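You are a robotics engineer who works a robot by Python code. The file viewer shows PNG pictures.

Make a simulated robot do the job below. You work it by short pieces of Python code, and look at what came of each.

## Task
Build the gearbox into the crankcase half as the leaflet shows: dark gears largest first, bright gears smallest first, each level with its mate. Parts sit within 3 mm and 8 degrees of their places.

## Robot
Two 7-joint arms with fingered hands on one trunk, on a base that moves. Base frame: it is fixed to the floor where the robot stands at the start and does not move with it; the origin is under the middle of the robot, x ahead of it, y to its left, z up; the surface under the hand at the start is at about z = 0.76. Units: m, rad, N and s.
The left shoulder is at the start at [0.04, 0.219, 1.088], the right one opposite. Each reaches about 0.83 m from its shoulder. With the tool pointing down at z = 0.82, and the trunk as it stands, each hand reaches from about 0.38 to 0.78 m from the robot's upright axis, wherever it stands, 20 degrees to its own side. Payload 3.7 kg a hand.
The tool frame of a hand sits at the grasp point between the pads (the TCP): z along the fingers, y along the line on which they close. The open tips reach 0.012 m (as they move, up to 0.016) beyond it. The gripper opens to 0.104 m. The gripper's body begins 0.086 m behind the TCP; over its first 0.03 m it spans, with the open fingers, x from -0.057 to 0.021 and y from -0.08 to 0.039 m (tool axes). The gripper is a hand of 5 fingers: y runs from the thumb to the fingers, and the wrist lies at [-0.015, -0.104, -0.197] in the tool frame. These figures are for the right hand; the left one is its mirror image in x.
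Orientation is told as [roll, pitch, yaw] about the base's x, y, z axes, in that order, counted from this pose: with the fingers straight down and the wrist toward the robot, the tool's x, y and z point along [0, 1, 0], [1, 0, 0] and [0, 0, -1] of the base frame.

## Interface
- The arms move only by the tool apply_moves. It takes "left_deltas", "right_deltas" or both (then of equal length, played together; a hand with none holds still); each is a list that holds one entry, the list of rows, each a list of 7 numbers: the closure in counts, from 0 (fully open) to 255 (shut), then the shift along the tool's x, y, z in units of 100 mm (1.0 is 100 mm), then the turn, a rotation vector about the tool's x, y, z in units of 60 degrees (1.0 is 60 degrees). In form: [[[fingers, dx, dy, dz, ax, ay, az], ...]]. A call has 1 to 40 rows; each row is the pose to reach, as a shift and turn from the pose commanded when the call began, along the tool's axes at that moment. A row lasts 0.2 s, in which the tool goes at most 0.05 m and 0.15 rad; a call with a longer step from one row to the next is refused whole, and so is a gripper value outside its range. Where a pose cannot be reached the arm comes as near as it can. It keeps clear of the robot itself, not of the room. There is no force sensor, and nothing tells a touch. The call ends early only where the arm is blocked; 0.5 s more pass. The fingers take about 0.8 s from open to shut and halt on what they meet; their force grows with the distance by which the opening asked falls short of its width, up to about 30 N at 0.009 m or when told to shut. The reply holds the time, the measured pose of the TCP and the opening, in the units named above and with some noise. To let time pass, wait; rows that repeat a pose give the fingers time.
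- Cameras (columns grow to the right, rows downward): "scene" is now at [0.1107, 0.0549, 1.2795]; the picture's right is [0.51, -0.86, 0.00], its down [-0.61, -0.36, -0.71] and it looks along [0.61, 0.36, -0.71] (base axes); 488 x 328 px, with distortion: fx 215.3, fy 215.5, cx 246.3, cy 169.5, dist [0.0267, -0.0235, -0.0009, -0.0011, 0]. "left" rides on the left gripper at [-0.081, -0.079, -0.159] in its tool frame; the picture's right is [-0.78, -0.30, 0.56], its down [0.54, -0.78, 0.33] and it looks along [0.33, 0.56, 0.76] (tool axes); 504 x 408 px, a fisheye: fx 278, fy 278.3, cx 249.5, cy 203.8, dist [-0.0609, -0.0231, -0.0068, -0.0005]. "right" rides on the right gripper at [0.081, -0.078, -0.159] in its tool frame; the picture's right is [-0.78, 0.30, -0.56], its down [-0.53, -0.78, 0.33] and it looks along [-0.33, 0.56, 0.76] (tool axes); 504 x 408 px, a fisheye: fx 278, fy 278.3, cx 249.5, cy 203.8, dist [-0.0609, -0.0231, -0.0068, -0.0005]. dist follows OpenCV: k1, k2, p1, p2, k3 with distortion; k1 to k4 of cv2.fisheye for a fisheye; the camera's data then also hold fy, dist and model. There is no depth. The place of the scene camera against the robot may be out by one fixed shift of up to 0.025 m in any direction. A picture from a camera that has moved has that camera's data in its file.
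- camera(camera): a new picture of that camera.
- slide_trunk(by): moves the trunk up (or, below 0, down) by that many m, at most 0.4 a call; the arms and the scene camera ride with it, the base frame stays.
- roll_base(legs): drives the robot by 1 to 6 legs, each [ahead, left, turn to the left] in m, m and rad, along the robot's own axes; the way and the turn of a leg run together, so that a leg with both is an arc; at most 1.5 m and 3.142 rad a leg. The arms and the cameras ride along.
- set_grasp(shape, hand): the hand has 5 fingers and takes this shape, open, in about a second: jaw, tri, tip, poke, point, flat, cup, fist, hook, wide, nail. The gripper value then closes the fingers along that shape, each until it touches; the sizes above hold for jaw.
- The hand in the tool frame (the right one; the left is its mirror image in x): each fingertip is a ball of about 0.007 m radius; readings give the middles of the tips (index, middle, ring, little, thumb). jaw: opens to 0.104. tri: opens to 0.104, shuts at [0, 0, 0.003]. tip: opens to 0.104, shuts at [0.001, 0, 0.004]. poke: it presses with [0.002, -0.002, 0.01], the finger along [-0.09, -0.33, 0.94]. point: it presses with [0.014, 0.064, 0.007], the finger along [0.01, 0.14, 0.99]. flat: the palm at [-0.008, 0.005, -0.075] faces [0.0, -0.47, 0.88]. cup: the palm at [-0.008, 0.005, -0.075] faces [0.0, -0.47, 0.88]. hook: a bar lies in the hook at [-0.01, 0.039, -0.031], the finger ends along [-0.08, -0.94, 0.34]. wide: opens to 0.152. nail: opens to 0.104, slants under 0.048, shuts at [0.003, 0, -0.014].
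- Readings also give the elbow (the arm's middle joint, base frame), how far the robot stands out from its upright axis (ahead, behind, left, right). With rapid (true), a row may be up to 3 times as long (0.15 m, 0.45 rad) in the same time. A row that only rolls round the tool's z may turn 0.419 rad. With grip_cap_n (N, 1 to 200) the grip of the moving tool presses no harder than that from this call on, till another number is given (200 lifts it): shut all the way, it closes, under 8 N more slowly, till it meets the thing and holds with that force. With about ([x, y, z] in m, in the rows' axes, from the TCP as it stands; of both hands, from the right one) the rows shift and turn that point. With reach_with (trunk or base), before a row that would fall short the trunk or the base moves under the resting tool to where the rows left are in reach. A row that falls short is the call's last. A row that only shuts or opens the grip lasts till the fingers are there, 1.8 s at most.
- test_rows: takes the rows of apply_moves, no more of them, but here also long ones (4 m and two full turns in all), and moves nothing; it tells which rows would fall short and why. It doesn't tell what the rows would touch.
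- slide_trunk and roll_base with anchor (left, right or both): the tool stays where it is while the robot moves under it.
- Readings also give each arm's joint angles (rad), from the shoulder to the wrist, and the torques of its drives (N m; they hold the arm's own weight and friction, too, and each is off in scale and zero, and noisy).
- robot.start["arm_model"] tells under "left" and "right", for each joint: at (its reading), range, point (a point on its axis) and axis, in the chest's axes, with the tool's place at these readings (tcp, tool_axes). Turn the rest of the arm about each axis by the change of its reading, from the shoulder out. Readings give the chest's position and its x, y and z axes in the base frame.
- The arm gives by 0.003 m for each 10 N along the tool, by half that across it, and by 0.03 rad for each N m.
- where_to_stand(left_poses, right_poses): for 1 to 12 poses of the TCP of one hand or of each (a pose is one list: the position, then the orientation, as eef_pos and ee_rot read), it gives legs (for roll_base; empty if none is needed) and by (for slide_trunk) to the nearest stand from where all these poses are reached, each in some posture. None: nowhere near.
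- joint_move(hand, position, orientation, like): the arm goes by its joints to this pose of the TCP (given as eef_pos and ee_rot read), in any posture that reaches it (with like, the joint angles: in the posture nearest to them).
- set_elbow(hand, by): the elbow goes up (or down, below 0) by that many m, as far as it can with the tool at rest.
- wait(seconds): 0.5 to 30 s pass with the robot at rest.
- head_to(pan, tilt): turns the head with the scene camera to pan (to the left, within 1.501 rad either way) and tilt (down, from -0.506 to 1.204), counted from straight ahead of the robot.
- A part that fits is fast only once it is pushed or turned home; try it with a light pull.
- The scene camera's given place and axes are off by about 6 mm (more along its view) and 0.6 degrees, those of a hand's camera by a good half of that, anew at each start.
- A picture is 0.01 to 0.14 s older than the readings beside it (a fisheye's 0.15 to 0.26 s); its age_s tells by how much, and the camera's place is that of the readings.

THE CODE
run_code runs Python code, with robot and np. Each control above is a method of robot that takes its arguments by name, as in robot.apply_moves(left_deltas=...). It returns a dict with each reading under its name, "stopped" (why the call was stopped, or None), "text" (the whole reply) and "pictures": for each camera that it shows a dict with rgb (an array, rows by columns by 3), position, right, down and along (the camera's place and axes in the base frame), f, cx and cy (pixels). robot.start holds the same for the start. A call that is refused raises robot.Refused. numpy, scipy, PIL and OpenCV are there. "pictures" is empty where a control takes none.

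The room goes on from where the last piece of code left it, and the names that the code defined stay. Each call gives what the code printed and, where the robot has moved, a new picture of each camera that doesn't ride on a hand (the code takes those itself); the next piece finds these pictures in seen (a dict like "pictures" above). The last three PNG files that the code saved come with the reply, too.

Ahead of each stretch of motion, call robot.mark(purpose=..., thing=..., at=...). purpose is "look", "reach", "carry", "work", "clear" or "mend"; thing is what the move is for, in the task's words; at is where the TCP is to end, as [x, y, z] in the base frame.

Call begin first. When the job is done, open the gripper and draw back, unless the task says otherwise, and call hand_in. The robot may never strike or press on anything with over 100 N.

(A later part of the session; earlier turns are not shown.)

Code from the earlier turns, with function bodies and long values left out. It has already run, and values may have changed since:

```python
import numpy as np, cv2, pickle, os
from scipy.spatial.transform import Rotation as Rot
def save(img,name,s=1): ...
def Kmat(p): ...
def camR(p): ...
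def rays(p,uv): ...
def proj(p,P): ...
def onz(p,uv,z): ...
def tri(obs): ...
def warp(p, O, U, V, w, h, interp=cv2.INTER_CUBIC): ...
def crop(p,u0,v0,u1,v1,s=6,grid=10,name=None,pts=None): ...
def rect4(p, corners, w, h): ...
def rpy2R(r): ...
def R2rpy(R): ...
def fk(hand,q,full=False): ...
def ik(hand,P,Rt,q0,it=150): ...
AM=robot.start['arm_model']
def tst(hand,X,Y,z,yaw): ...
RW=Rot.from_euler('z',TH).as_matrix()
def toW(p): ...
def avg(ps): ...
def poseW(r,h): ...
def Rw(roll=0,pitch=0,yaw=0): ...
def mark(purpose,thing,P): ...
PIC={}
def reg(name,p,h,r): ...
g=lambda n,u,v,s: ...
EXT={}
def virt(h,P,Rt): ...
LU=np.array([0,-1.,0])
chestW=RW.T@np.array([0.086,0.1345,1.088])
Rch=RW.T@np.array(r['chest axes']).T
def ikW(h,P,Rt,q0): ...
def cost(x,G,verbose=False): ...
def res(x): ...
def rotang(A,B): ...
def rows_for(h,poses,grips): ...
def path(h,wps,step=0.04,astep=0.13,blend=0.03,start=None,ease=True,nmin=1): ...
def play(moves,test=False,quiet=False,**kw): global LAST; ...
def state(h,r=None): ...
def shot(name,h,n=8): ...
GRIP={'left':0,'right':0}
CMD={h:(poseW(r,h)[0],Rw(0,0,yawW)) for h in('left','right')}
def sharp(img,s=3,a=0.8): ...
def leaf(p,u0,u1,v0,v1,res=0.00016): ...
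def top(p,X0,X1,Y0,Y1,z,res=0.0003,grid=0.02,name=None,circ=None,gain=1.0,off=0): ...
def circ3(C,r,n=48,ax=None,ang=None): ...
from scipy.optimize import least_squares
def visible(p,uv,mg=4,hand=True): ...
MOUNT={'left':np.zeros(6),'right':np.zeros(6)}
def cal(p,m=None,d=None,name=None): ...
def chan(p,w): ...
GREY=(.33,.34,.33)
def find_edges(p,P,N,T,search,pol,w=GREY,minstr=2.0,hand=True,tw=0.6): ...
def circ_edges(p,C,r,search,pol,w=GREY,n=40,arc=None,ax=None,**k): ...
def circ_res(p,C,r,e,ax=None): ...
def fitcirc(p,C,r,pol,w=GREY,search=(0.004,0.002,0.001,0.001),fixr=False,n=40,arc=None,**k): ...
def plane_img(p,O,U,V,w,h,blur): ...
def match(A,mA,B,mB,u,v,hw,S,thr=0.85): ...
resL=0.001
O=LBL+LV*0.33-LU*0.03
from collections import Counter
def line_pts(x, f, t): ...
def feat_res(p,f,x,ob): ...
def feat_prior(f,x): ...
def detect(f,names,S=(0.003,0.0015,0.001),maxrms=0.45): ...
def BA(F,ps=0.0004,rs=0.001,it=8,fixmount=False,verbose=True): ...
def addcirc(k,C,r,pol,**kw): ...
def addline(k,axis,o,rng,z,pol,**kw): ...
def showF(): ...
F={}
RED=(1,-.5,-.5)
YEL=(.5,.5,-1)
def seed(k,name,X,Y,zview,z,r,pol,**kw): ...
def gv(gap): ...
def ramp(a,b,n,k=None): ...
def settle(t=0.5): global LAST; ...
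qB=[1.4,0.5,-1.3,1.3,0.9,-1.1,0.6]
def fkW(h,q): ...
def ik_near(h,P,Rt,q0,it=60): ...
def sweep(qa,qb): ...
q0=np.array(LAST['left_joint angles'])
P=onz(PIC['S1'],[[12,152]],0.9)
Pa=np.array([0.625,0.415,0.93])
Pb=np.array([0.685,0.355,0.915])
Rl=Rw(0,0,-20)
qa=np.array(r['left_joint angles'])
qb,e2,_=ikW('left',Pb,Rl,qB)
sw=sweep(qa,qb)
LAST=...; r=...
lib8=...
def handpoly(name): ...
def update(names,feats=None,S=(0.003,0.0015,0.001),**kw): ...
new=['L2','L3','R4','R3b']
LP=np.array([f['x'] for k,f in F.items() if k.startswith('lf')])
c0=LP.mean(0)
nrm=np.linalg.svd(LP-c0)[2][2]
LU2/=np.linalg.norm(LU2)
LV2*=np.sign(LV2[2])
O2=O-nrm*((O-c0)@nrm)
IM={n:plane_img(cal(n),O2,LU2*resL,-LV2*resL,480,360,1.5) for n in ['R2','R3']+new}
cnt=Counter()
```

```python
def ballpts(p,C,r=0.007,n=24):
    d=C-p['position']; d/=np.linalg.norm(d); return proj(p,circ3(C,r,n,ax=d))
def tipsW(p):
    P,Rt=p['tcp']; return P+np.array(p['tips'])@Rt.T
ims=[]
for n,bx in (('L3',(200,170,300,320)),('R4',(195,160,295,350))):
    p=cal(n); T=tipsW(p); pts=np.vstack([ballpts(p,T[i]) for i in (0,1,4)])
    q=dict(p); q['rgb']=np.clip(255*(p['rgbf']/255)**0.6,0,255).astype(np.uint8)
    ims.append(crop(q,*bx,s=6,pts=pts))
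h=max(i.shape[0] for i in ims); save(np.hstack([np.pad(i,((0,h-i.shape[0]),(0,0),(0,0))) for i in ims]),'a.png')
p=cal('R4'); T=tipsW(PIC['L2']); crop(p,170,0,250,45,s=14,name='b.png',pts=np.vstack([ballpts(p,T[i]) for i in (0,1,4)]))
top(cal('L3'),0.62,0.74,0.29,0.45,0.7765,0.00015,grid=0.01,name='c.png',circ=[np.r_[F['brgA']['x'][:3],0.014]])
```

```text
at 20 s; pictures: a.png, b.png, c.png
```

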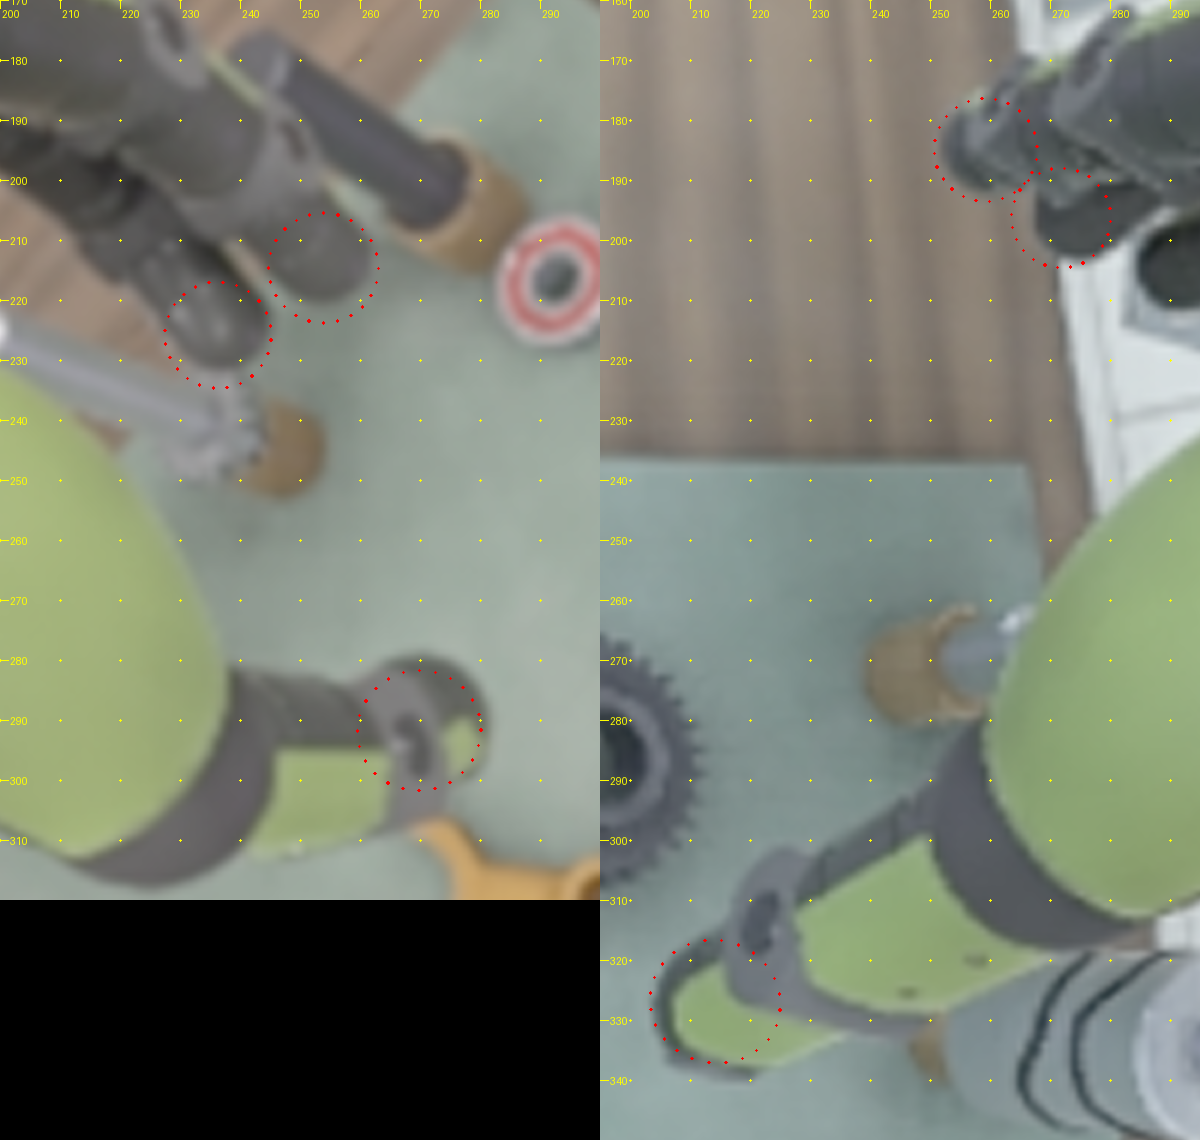

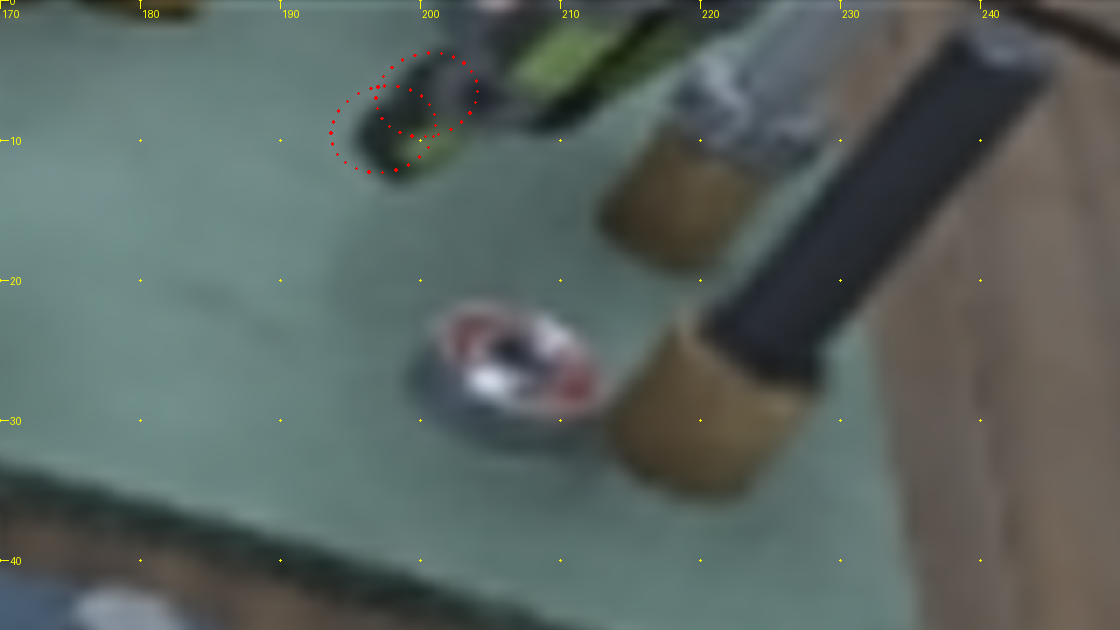

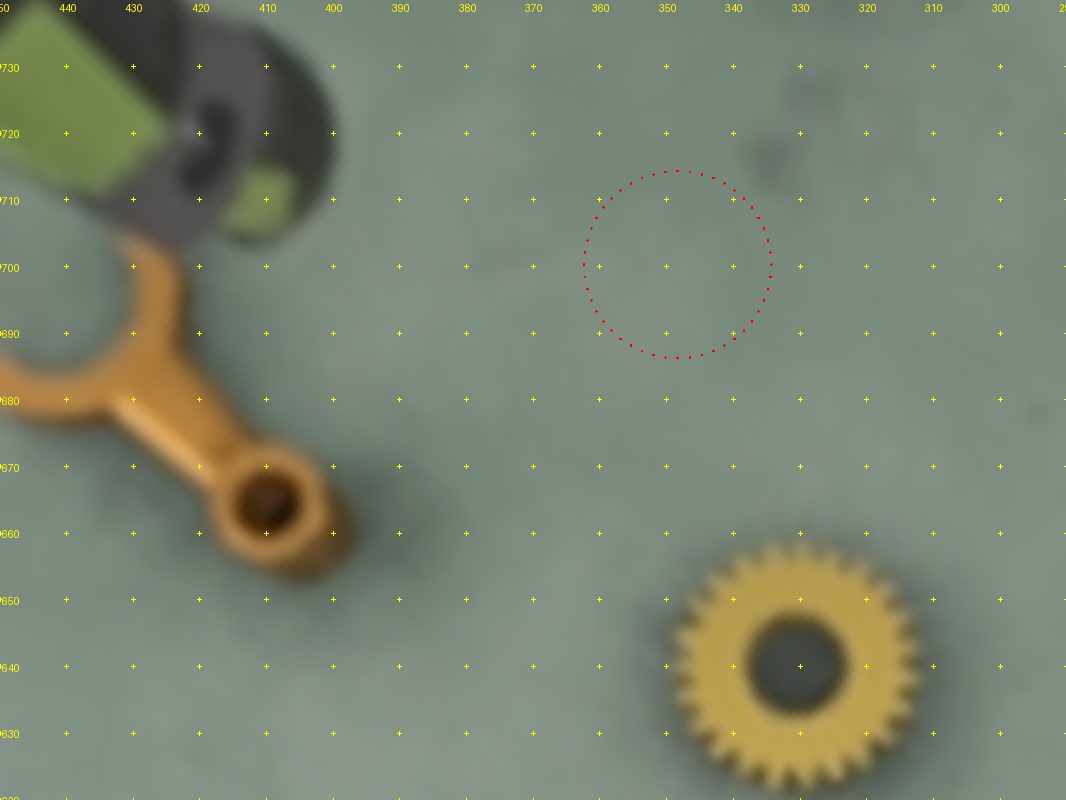

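```python
F['brgA']['gone']=True
S2=reg('S2',seen['scene'],'scene',LAST)
save(np.hstack([top(cal(n),0.50,0.86,0.25,0.56,0.777,0.0005) for n in('L1','L2','L3')]),'a.png')
save(np.vstack([crop(PIC['S1'],40,130,440,280,s=3.5,grid=0),crop(S2,40,130,440,280,s=3.5,grid=0)]),'b.png')
p=cal('L3'); C=onz(p,(292.5,216.5),0.777); print(C)
addcirc('brgA2',C,0.0128,-1,w=RED,sig=0.25); detect(F['brgA2'],['L3']); 
addcirc('brgA2b',C,0.006,1); detect(F['brgA2b'],['L3'])
print(tri([(cal('L3'),(292.5,216.5)),(cal('R4'),(206.8,25.3))]))
for k,w_,pol,rr in (('red outer',RED,-1,0.0128),('bore',GREY,1,0.006),('red inner',RED,1,0.008)):
    f=fitcirc(p,C,rr,pol,w_,search=(0.002,0.001,0.001)); print(k,f['C'],f['r'],f['rms'])
top(cal('L3'),0.72,0.84,0.29,0.43,0.777,0.00015,grid=0.01,name='c.png',circ=[np.r_[C,0.014]])
```

```text
[0.76554163 0.32846038 0.777     ]
(array([0.76328599, 0.32823636, 0.77951169]), [[0.4, 0.3], [0.3, -0.0]])
red outer [0.76546516 0.32836881 0.777     ] 0.012140786592932015 0.10730316442969935
bore [0.76551919 0.32835633 0.777     ] 0.005132874606925196 0.10885084697259803
red inner [0.76544866 0.32842754 0.777     ] 0.007310851626685101 0.16104257698899657
at 20 s; pictures: a.png, b.png, c.png
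```

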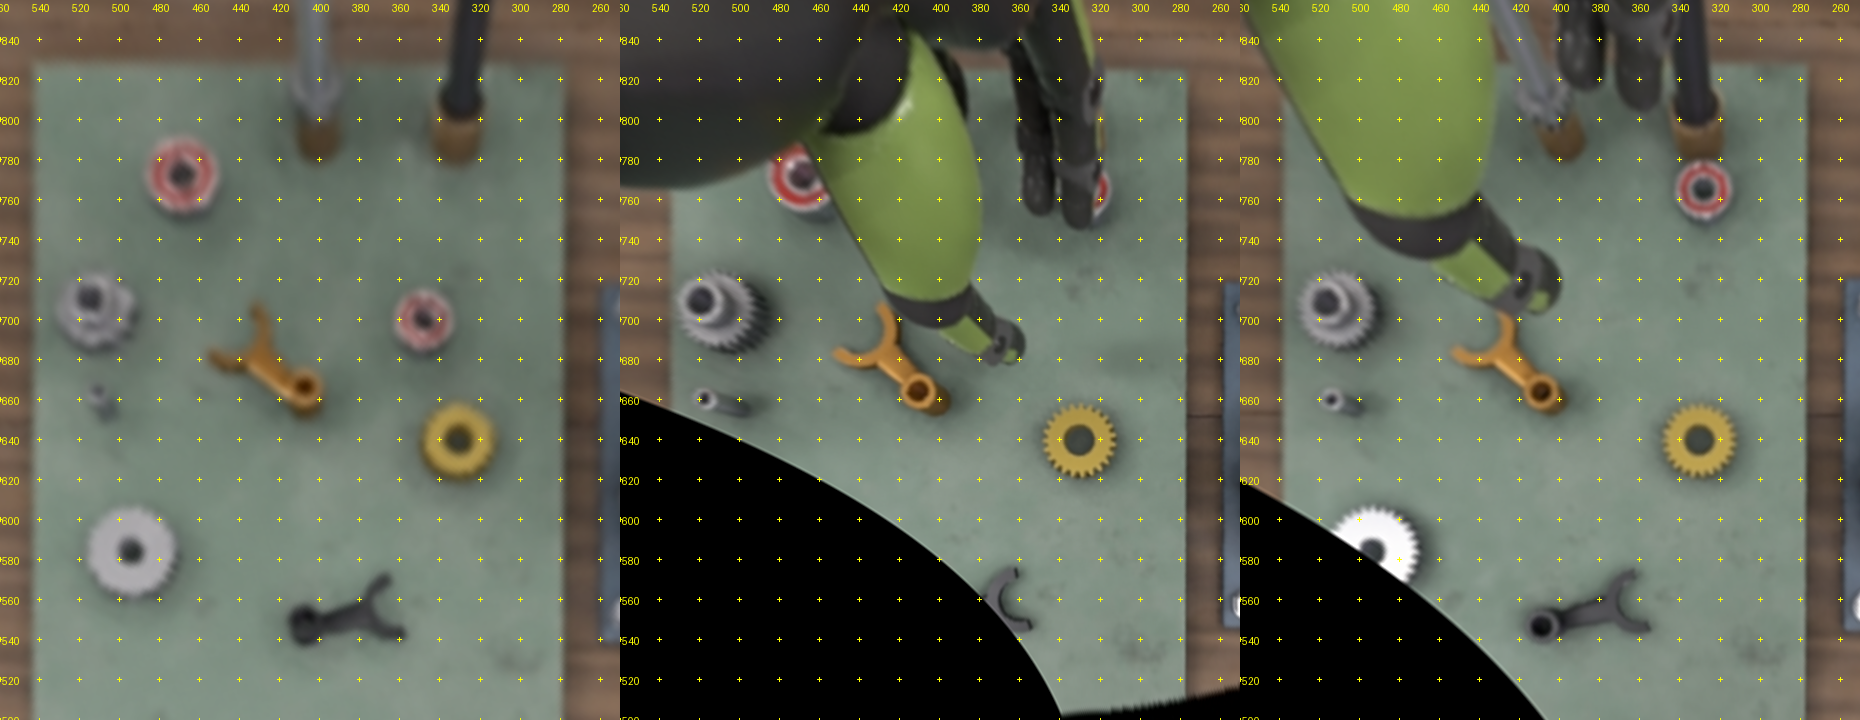

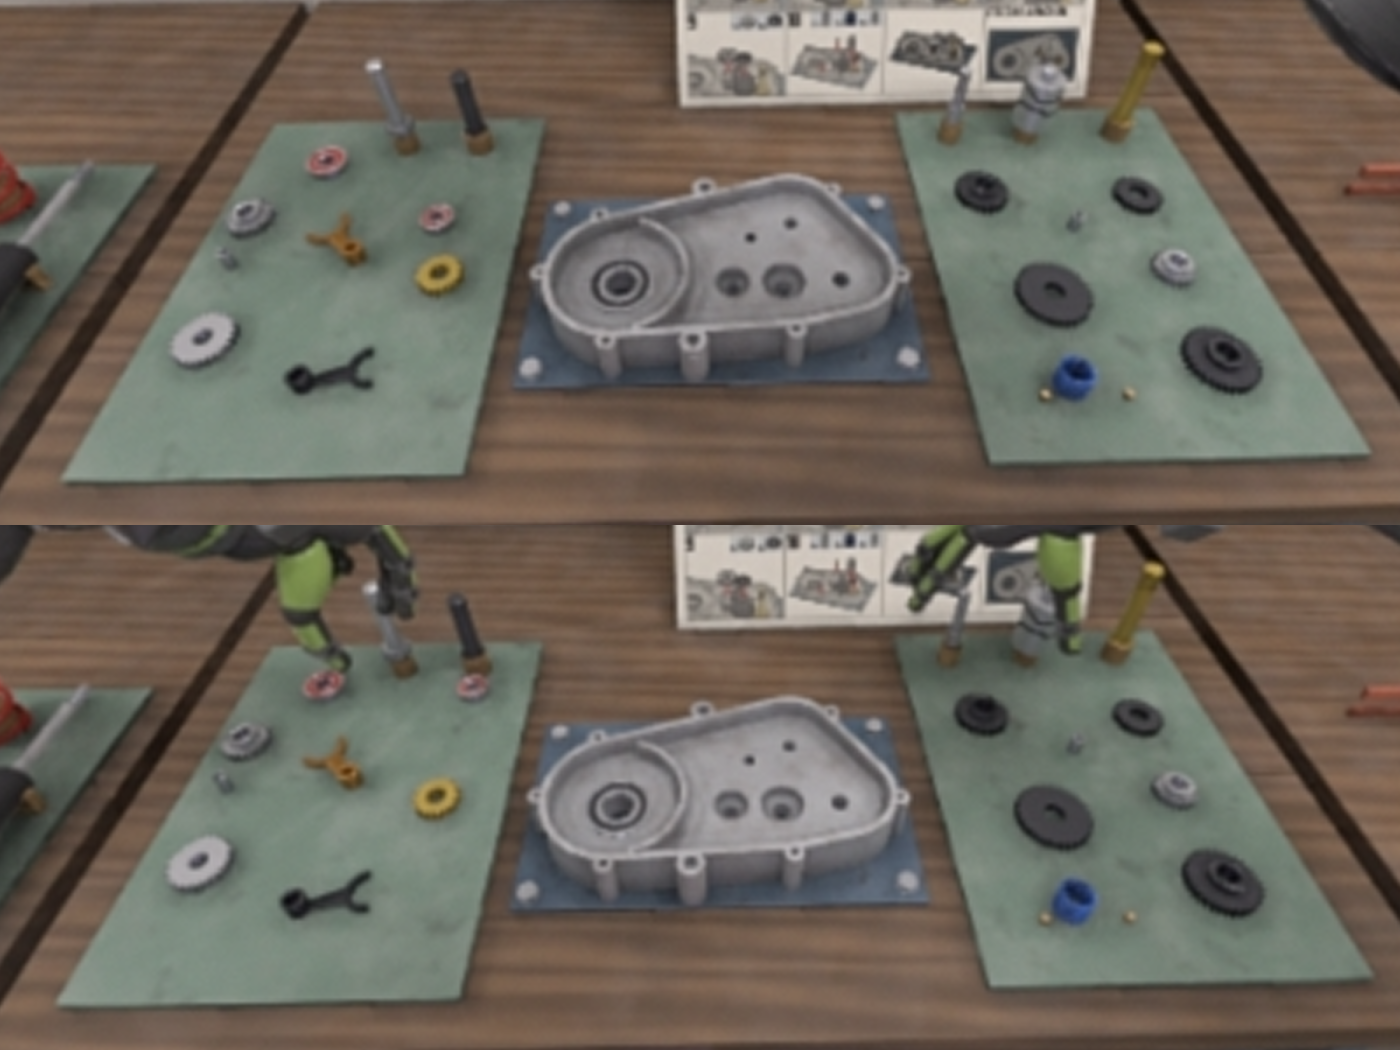

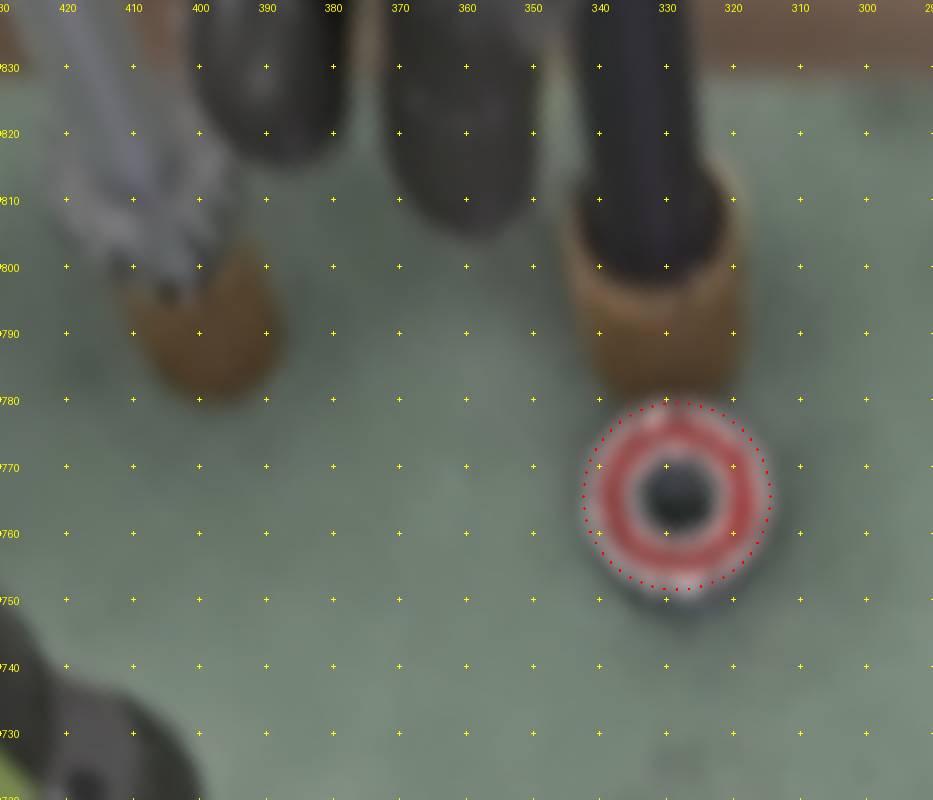

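```python
BA_=np.array([0.7655,0.3284,0.777])
Rd=Rw(14,4,-10); tipI=np.array([-0.0079,0.0577,0.0037])
def tcp_for(pt,Rt,off): return np.array(pt)-Rt@np.array(off)
Ph=tcp_for(BA_+[0,0,0.016],Rd,tipI); print(Ph,(Ph+np.array([[0.0089,0.0589,0.0042],[0,-0.0585,0.0026]])@Rd.T).round(4))
ps=path('left',[(Ph+[-0.008,0.002,0.05],Rd),(Ph,Rd)],step=0.03,blend=0.02)
mark('mend','small bearing',tcp_for(BA_+[-0.045,0.008,0.004],Rd,tipI))
r=play({'left':(ps,ramp(GRIP['left'],0,len(ps),4))},quiet=True); settle(); state('left'); print(LAST['left_fingertips'],LAST['left_joint torques'])
shot('L4','left',12); shot('R4c','right',8)
p=cal('L4'); T=tipsW(p); print(T.round(4))
crop(p,190,130,310,230,s=9,name='a.png',pts=np.vstack([ballpts(p,T[i]) for i in (0,1)]+[proj(p,circ3(BA_,0.014))]))
p=cal('R4c'); crop(p,170,0,250,45,s=14,name='b.png',pts=np.vstack([ballpts(p,T[i]) for i in (0,1)]+[proj(p,circ3(BA_,0.014))]))
```

```text
[0.71036857 0.34499583 0.80251282] [[0.7698 0.3443 0.7965]
 [0.6528 0.3558 0.8041]]
left t 22.3 P [0.7115 0.3435 0.8012] rpy [ 13.8   4.2 -10. ] err mm [ 1.1 -1.5 -1.3] deg [-0.16  0.21  0.05] gap 0.0964 q [1.225, 0.827, -1.33, 1.63, 0.817, -1.223, 0.616]
[[-0.009, 0.0594, 0.0029], [0.0077, 0.0594, 0.0038], [0.0246, -0.0073, -0.0546], [0.0368, -0.0077, -0.0606], [0.0004, -0.0604, 0.001]] [14.06, 2.92, 6.66, 1.18, -0.43, 0.4, -0.1]
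[[0.7681 0.3254 0.7919]
 [0.7712 0.3416 0.795 ]
 [0.7105 0.3547 0.8605]
 [0.7125 0.365  0.8692]
 [0.6522 0.3546 0.8047]]
at 26 s; pictures: scene, a.png, b.png
```

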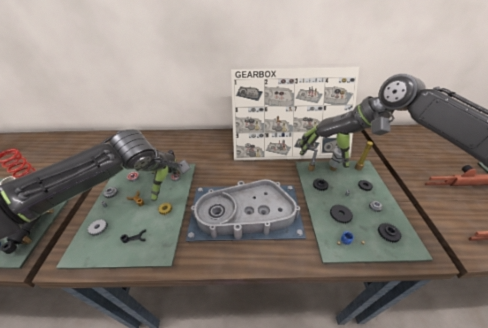

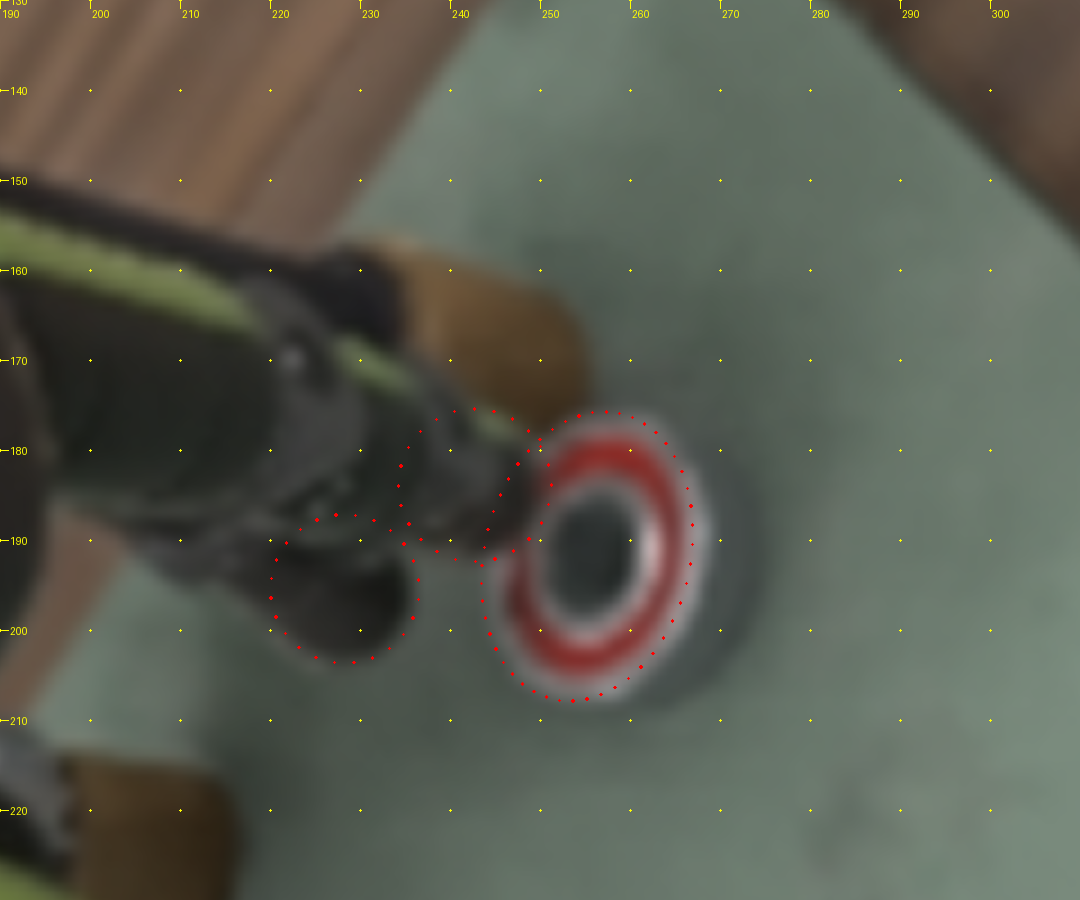

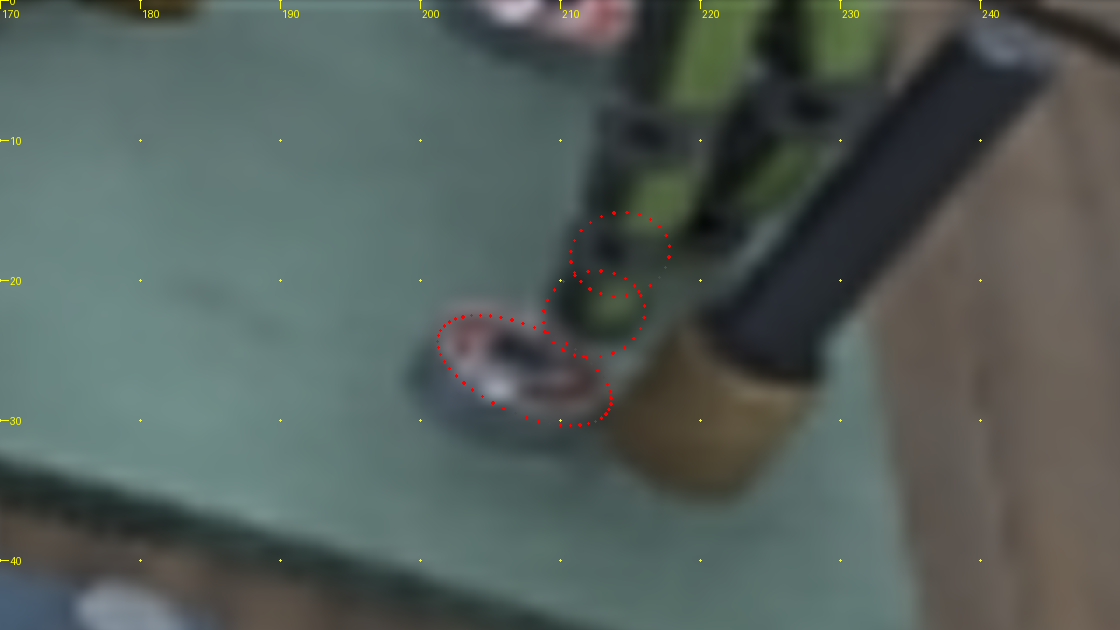

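```python
def rel(h,d,n=None,grip=None,step=0.02,**kw):
    P,Rt=CMD[h]; ps=path(h,[(P+np.array(d),Rt)],step=step,nmin=n or 1); return play({h:(ps,grip)},**kw)
def tips(h,r=None):
    r=r or LAST; P,Rt=poseW(r,h); return (P+np.array(r[h+'_fingertips'])@Rt.T)[[0,1,4]]
P,Rt=CMD['left']
ps=[(P+np.array(d),Rt) for d in ([-0.002,0.0026,-0.003],[-0.0024,0.003,-0.007],[-0.0024,0.003,-0.010],[-0.0024,0.003,-0.0118])]
r=play({'left':(ps,None)},quiet=True); settle(); state('left'); print(LAST['left_fingertips'],LAST['left_joint torques']); print(tips('left').round(4))
shot('L5','left',8); shot('R4d','right',8)
p=cal('L5'); T=tipsW(p)
crop(p,190,130,310,230,s=9,name='a.png',pts=np.vstack([ballpts(p,T[i]) for i in (0,1)]+[proj(p,circ3(BA_,0.014))]))
p=cal('R4d'); crop(p,170,0,250,45,s=14,name='b.png',pts=np.vstack([ballpts(p,T[i]) for i in (0,1)]+[proj(p,circ3(BA_,0.014))]))
```

```text
left t 29.7 P [0.7082 0.3485 0.7905] rpy [ 13.8   4.1 -10. ] err mm [ 0.2  0.5 -0.2] deg [-0.18  0.1   0.05] gap 0.0967 q [1.203, 0.834, -1.333, 1.634, 0.798, -1.201, 0.627]
[[-0.0096, 0.0573, 0.0032], [0.0077, 0.0594, 0.0038], [0.0246, -0.0073, -0.0546], [0.0368, -0.0077, -0.0606], [0.0004, -0.0604, 0.001]] [12.77, 3.22, 5.87, 1.37, -0.33, 0.35, -0.11]
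[[0.7626 0.3302 0.781 ]
 [0.7679 0.3465 0.7844]
 [0.6489 0.3595 0.7939]]
at 33 s; pictures: scene, a.png, b.png
```

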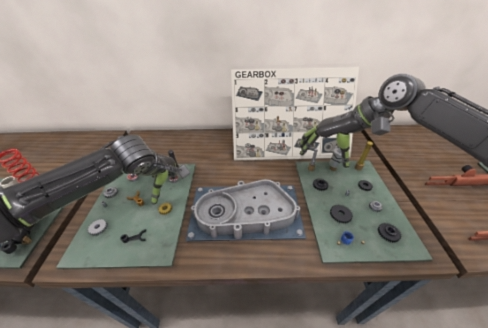

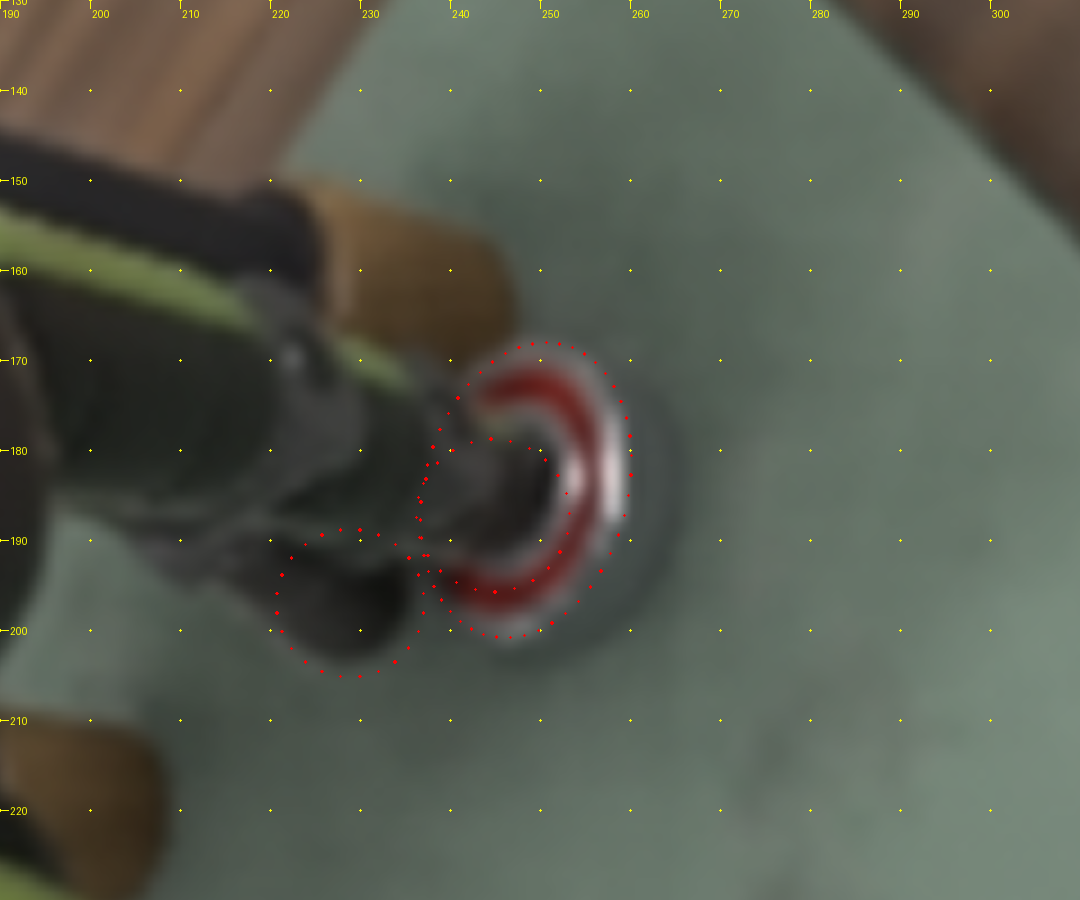

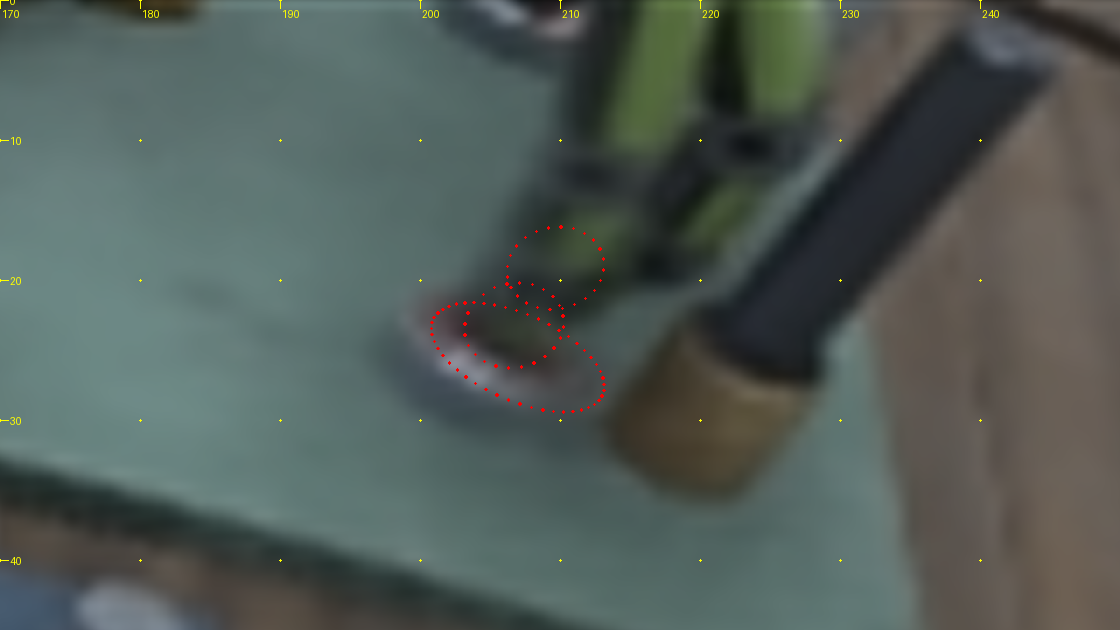

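```python
P,Rt=CMD['left']; d=np.array([-0.045,0.008,-0.0003])
ps=[(P+d*f,Rt) for f in (0.1,0.3,0.55,0.8,0.95,1.0)]
Bn=np.array([0.7635,0.3295,0.777])+[d[0],d[1],0]
Rl=Rw(0,0,-20)
ps2=path('left',[(P+d+[0,0,0.022],Rt),(Bn+[-0.005,0.002,0.034],Rl),(Bn+[0,0,0.016],Rl)],start=ps[-1],step=0.02,astep=0.1,blend=0.012)
n2=len(ps2); gr=[0]*(len(ps)+2)+ramp(0,gv(0.046),n2-2,n2-4)
print(n2,[p[0].round(3).tolist() for p in ps2],np.round(gr))
play({'left':(ps,0)},quiet=True)
mark('reach','small bearing',Bn)
r=play({'left':(ps2,gr[len(ps):])},quiet=True); settle(); state('left'); print(LAST['left_fingertips']); print(tips('left').round(4))
shot('L6','left',12); shot('R4e','right',8)
p=cal('L6'); T=tipsW(p)
crop(p,200,190,330,320,s=8,name='a.png',pts=np.vstack([ballpts(p,T[i]) for i in (0,1,4)]+[proj(p,circ3(Bn,0.014))]))
p=cal('R4e'); crop(p,150,0,250,45,s=12,name='b.png',pts=np.vstack([ballpts(p,T[i]) for i in (0,1,4)]+[proj(p,circ3(Bn,0.014))]))
```

```text
8 [[0.663, 0.356, 0.798], [0.666, 0.355, 0.81], [0.678, 0.351, 0.812], [0.691, 0.347, 0.812], [0.705, 0.342, 0.811], [0.715, 0.339, 0.805], [0.717, 0.338, 0.797], [0.718, 0.338, 0.793]] [  0.   0.   0.   0.   0.   0.   0.   0.  36.  71. 107. 142. 142. 142.]
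left t 39.4 P [0.7183 0.3385 0.7934] rpy [  0.2   0.  -20.1] err mm [-0.2  1.   0.4] deg [ 0.22 -0.08 -0.1 ] gap 0.0455 q [1.141, 0.901, -1.244, 1.536, 1.114, -0.922, 0.321]
[[-0.0081, 0.0304, 0.0032], [0.0086, 0.0297, 0.0046], [0.0259, -0.0077, -0.0558], [0.0354, -0.0084, -0.0611], [-0.0001, -0.031, 0.0027]]
[[0.7441 0.3205 0.7902]
 [0.7492 0.3364 0.7888]
 [0.6892 0.3491 0.7907]]
at 39 s; pictures: scene, a.png, b.png
```

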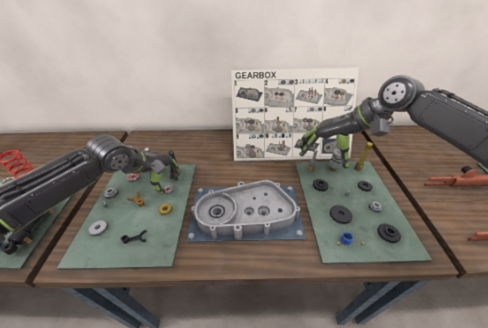

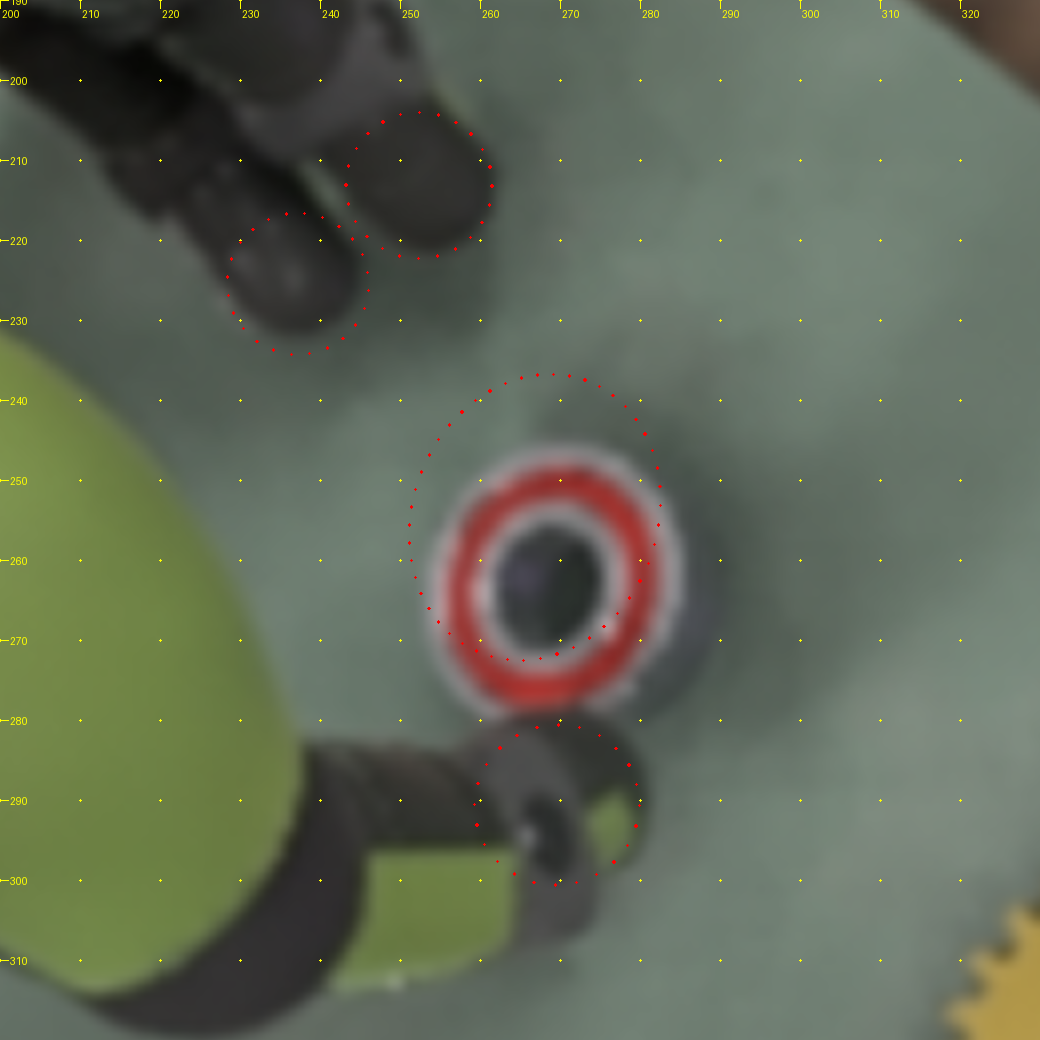

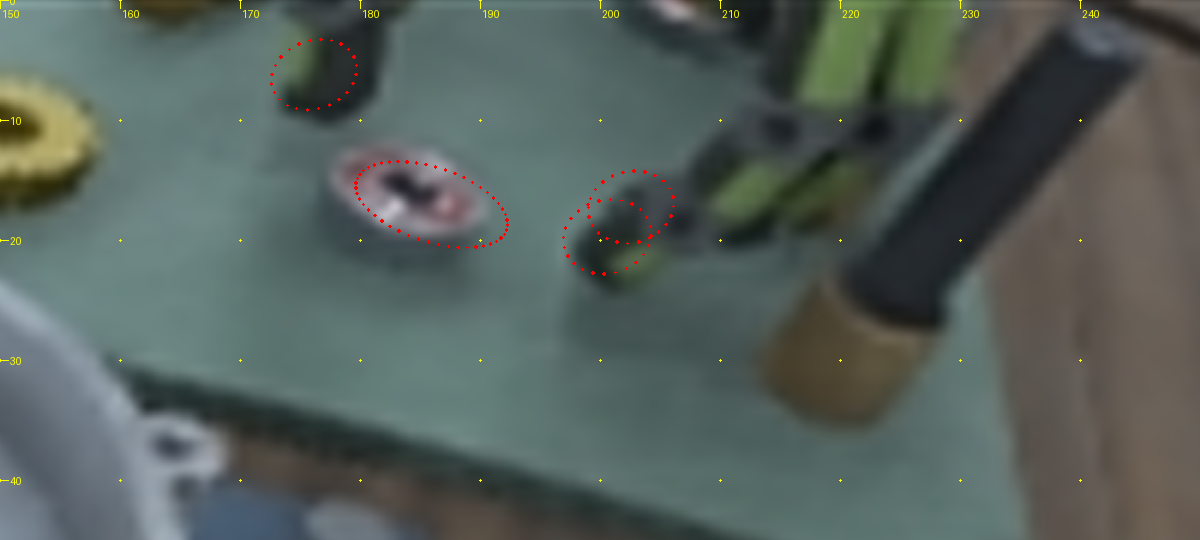

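```python
handpoly('L6'); p=cal('L6'); C=onz(p,(268.5,263.5),0.777)
f=fitcirc(p,C,0.0121,-1,RED,search=(0.002,0.001,0.001)); print(f['C'],f['r'],f['rms'],f['n'])
def tcp_from_cam(p):
    t,M=EXT[p['cam']]; m=MOUNT[p['cam']]; Mt=M@Rot.from_rotvec(m[3:]).as_matrix(); tt=t+M@m[:3]
    Rt=camR(p)@Mt.T; return p['position']-Rt@tt,Rt
Pc,Rc=tcp_from_cam(p); print('tcp by cam',Pc,'cmd',CMD['left'][0]); d=f['C']-Pc; print(d)
P,Rt=CMD['left']; G=P+d+[0,0,0.0038]
ps=[(P+(G-P)*np.array(w),Rt) for w in ([.7,.7,.15],[1,1,.5],[1,1,.85],[1,1,1])]
ps+=[ps[-1]]*2; gr=[GRIP['left']]*5+[255]
r=play({'left':(ps,gr)},quiet=True,grip_cap_n=10); settle(); state('left'); print(LAST['left_fingertips'],LAST['left_joint torques']); print(tips('left').round(4))
shot('L7','left',12); shot('R4f','right',8)
p=cal('L7'); T=tipsW(p)
crop(p,200,190,330,320,s=8,name='a.png',pts=np.vstack([ballpts(p,T[i]) for i in (0,1,4)]+[proj(p,circ3(f['C'],0.014))]))
p=cal('R4f'); crop(p,150,0,250,45,s=12,name='b.png',pts=np.vstack([ballpts(p,T[i]) for i in (0,1,4)]+[proj(p,circ3(f['C'],0.014))]))
```

```text
[0.71194833 0.34092723 0.777     ] 0.011606740377451758 0.08919395499216573 27
tcp by cam [0.71873209 0.33823202 0.79322659] cmd [0.7185 0.3375 0.793 ]
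[-0.00678376  0.00269521 -0.01622659]
left t 42.2 P [0.7118 0.3408 0.7804] rpy [  0.2   0.  -20.1] err mm [ 0.1  0.6 -0.2] deg [ 0.22 -0.08 -0.1 ] gap 0.0204 q [1.11, 0.916, -1.246, 1.557, 1.093, -0.895, 0.337]
[[-0.0096, 0.0159, 0.0039], [0.0092, 0.017, 0.0022], [0.0256, -0.0079, -0.0613], [0.036, -0.0066, -0.0668], [-0.0008, -0.0187, 0.0024]] [13.2, 4.2, 6.6, 1.55, -0.06, 0.75, -0.11]
[[0.7234 0.3263 0.7765]
 [0.7309 0.3436 0.7782]
 [0.6939 0.3465 0.778 ]]
at 42 s; pictures: scene, a.png, b.png
```

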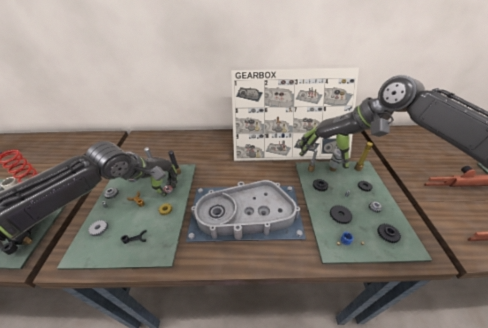

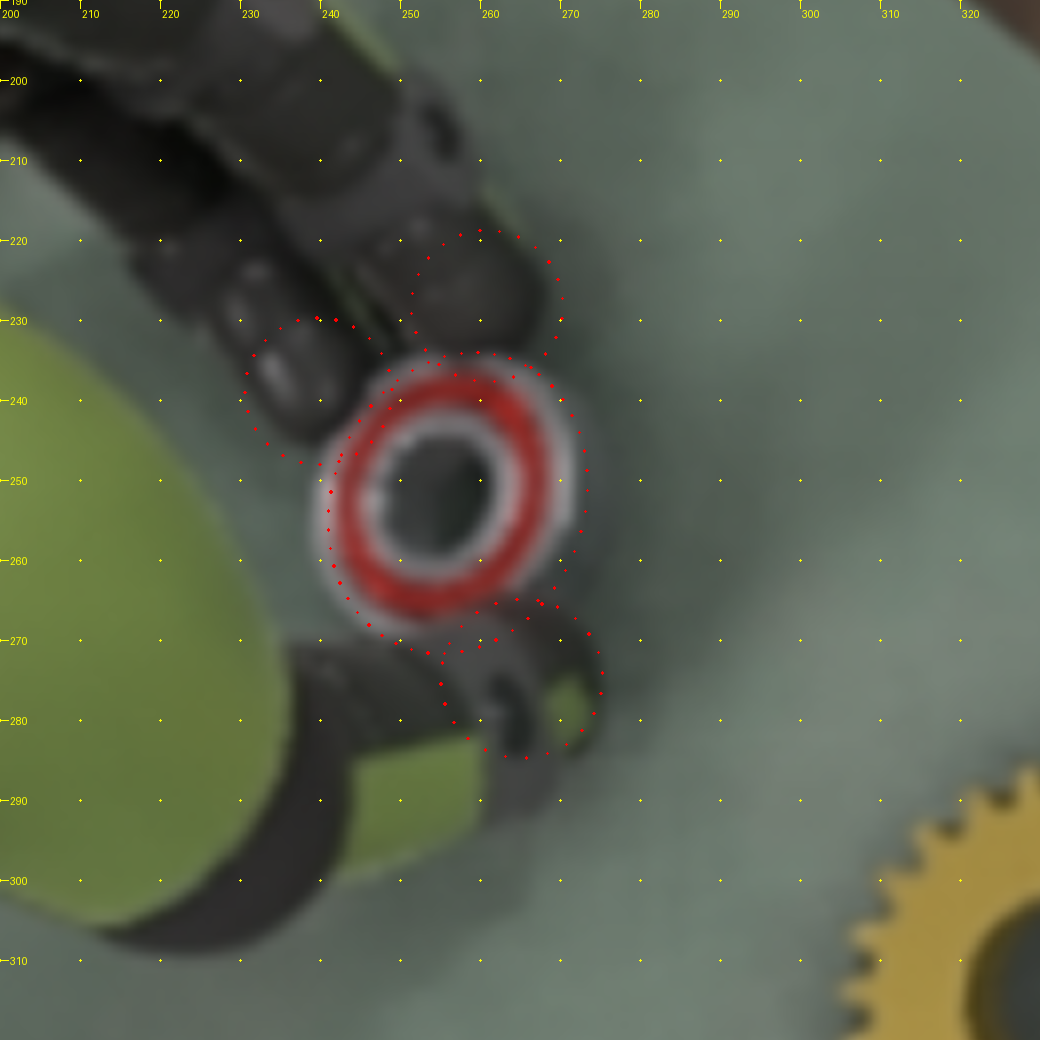

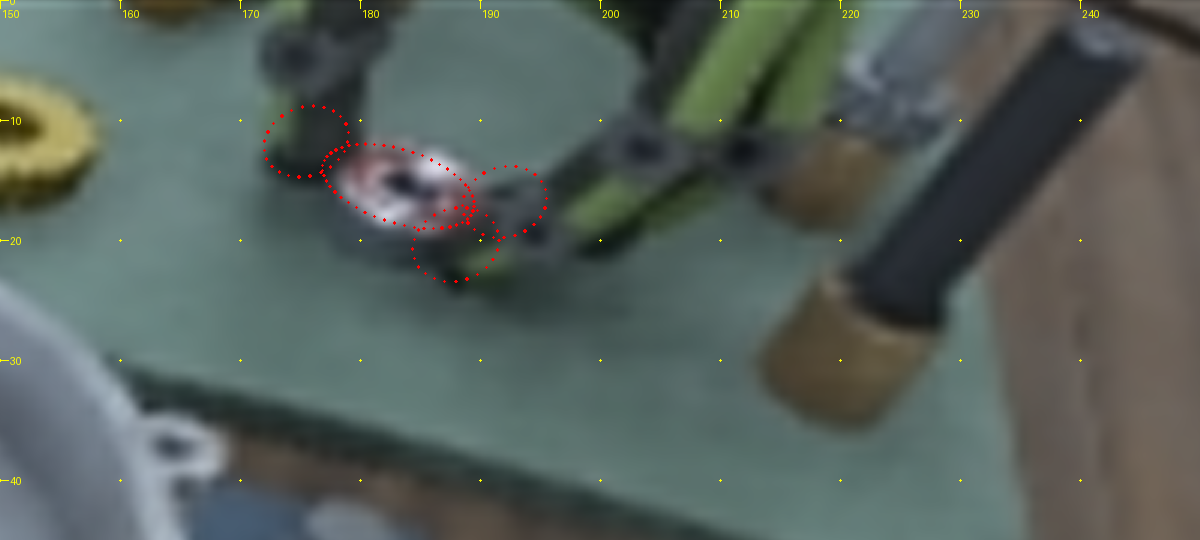

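```python
mark('carry','small bearing',[0.6147,0.0919,0.803])
P,Rt=CMD['left']
ps=[(P+np.array(d),Rt) for d in ([0,0,0.003],[0,0,0.010],[-0.001,-0.002,0.022],[-0.004,-0.008,0.036],[-0.007,-0.016,0.046])]
r=play({'left':(ps,None)},quiet=True); settle(); state('left'); print(LAST['left_fingertips'])
shot('L8','left',16); shot('R4g','right',8)
save(np.hstack([crop(PIC[n],225,215,290,290,s=10) for n in ('L7','L8')]),'a.png')
crop(PIC['R4g'],130,0,250,45,s=10,name='b.png')
```

```text
left t 44.1 P [0.7058 0.3238 0.8273] rpy [  0.2   0.  -20. ] err mm [ 1.1 -0.4  0.7] deg [ 0.22 -0.08 -0.04] gap 0.0195 q [1.178, 0.922, -1.215, 1.642, 1.103, -1.018, 0.393]
[[-0.0096, 0.0159, 0.0039], [0.0092, 0.017, 0.0022], [0.0247, -0.0036, -0.0671], [0.0374, -0.0044, -0.0711], [-0.0008, -0.0187, 0.0024]]
at 44 s; pictures: scene, a.png, b.png
```

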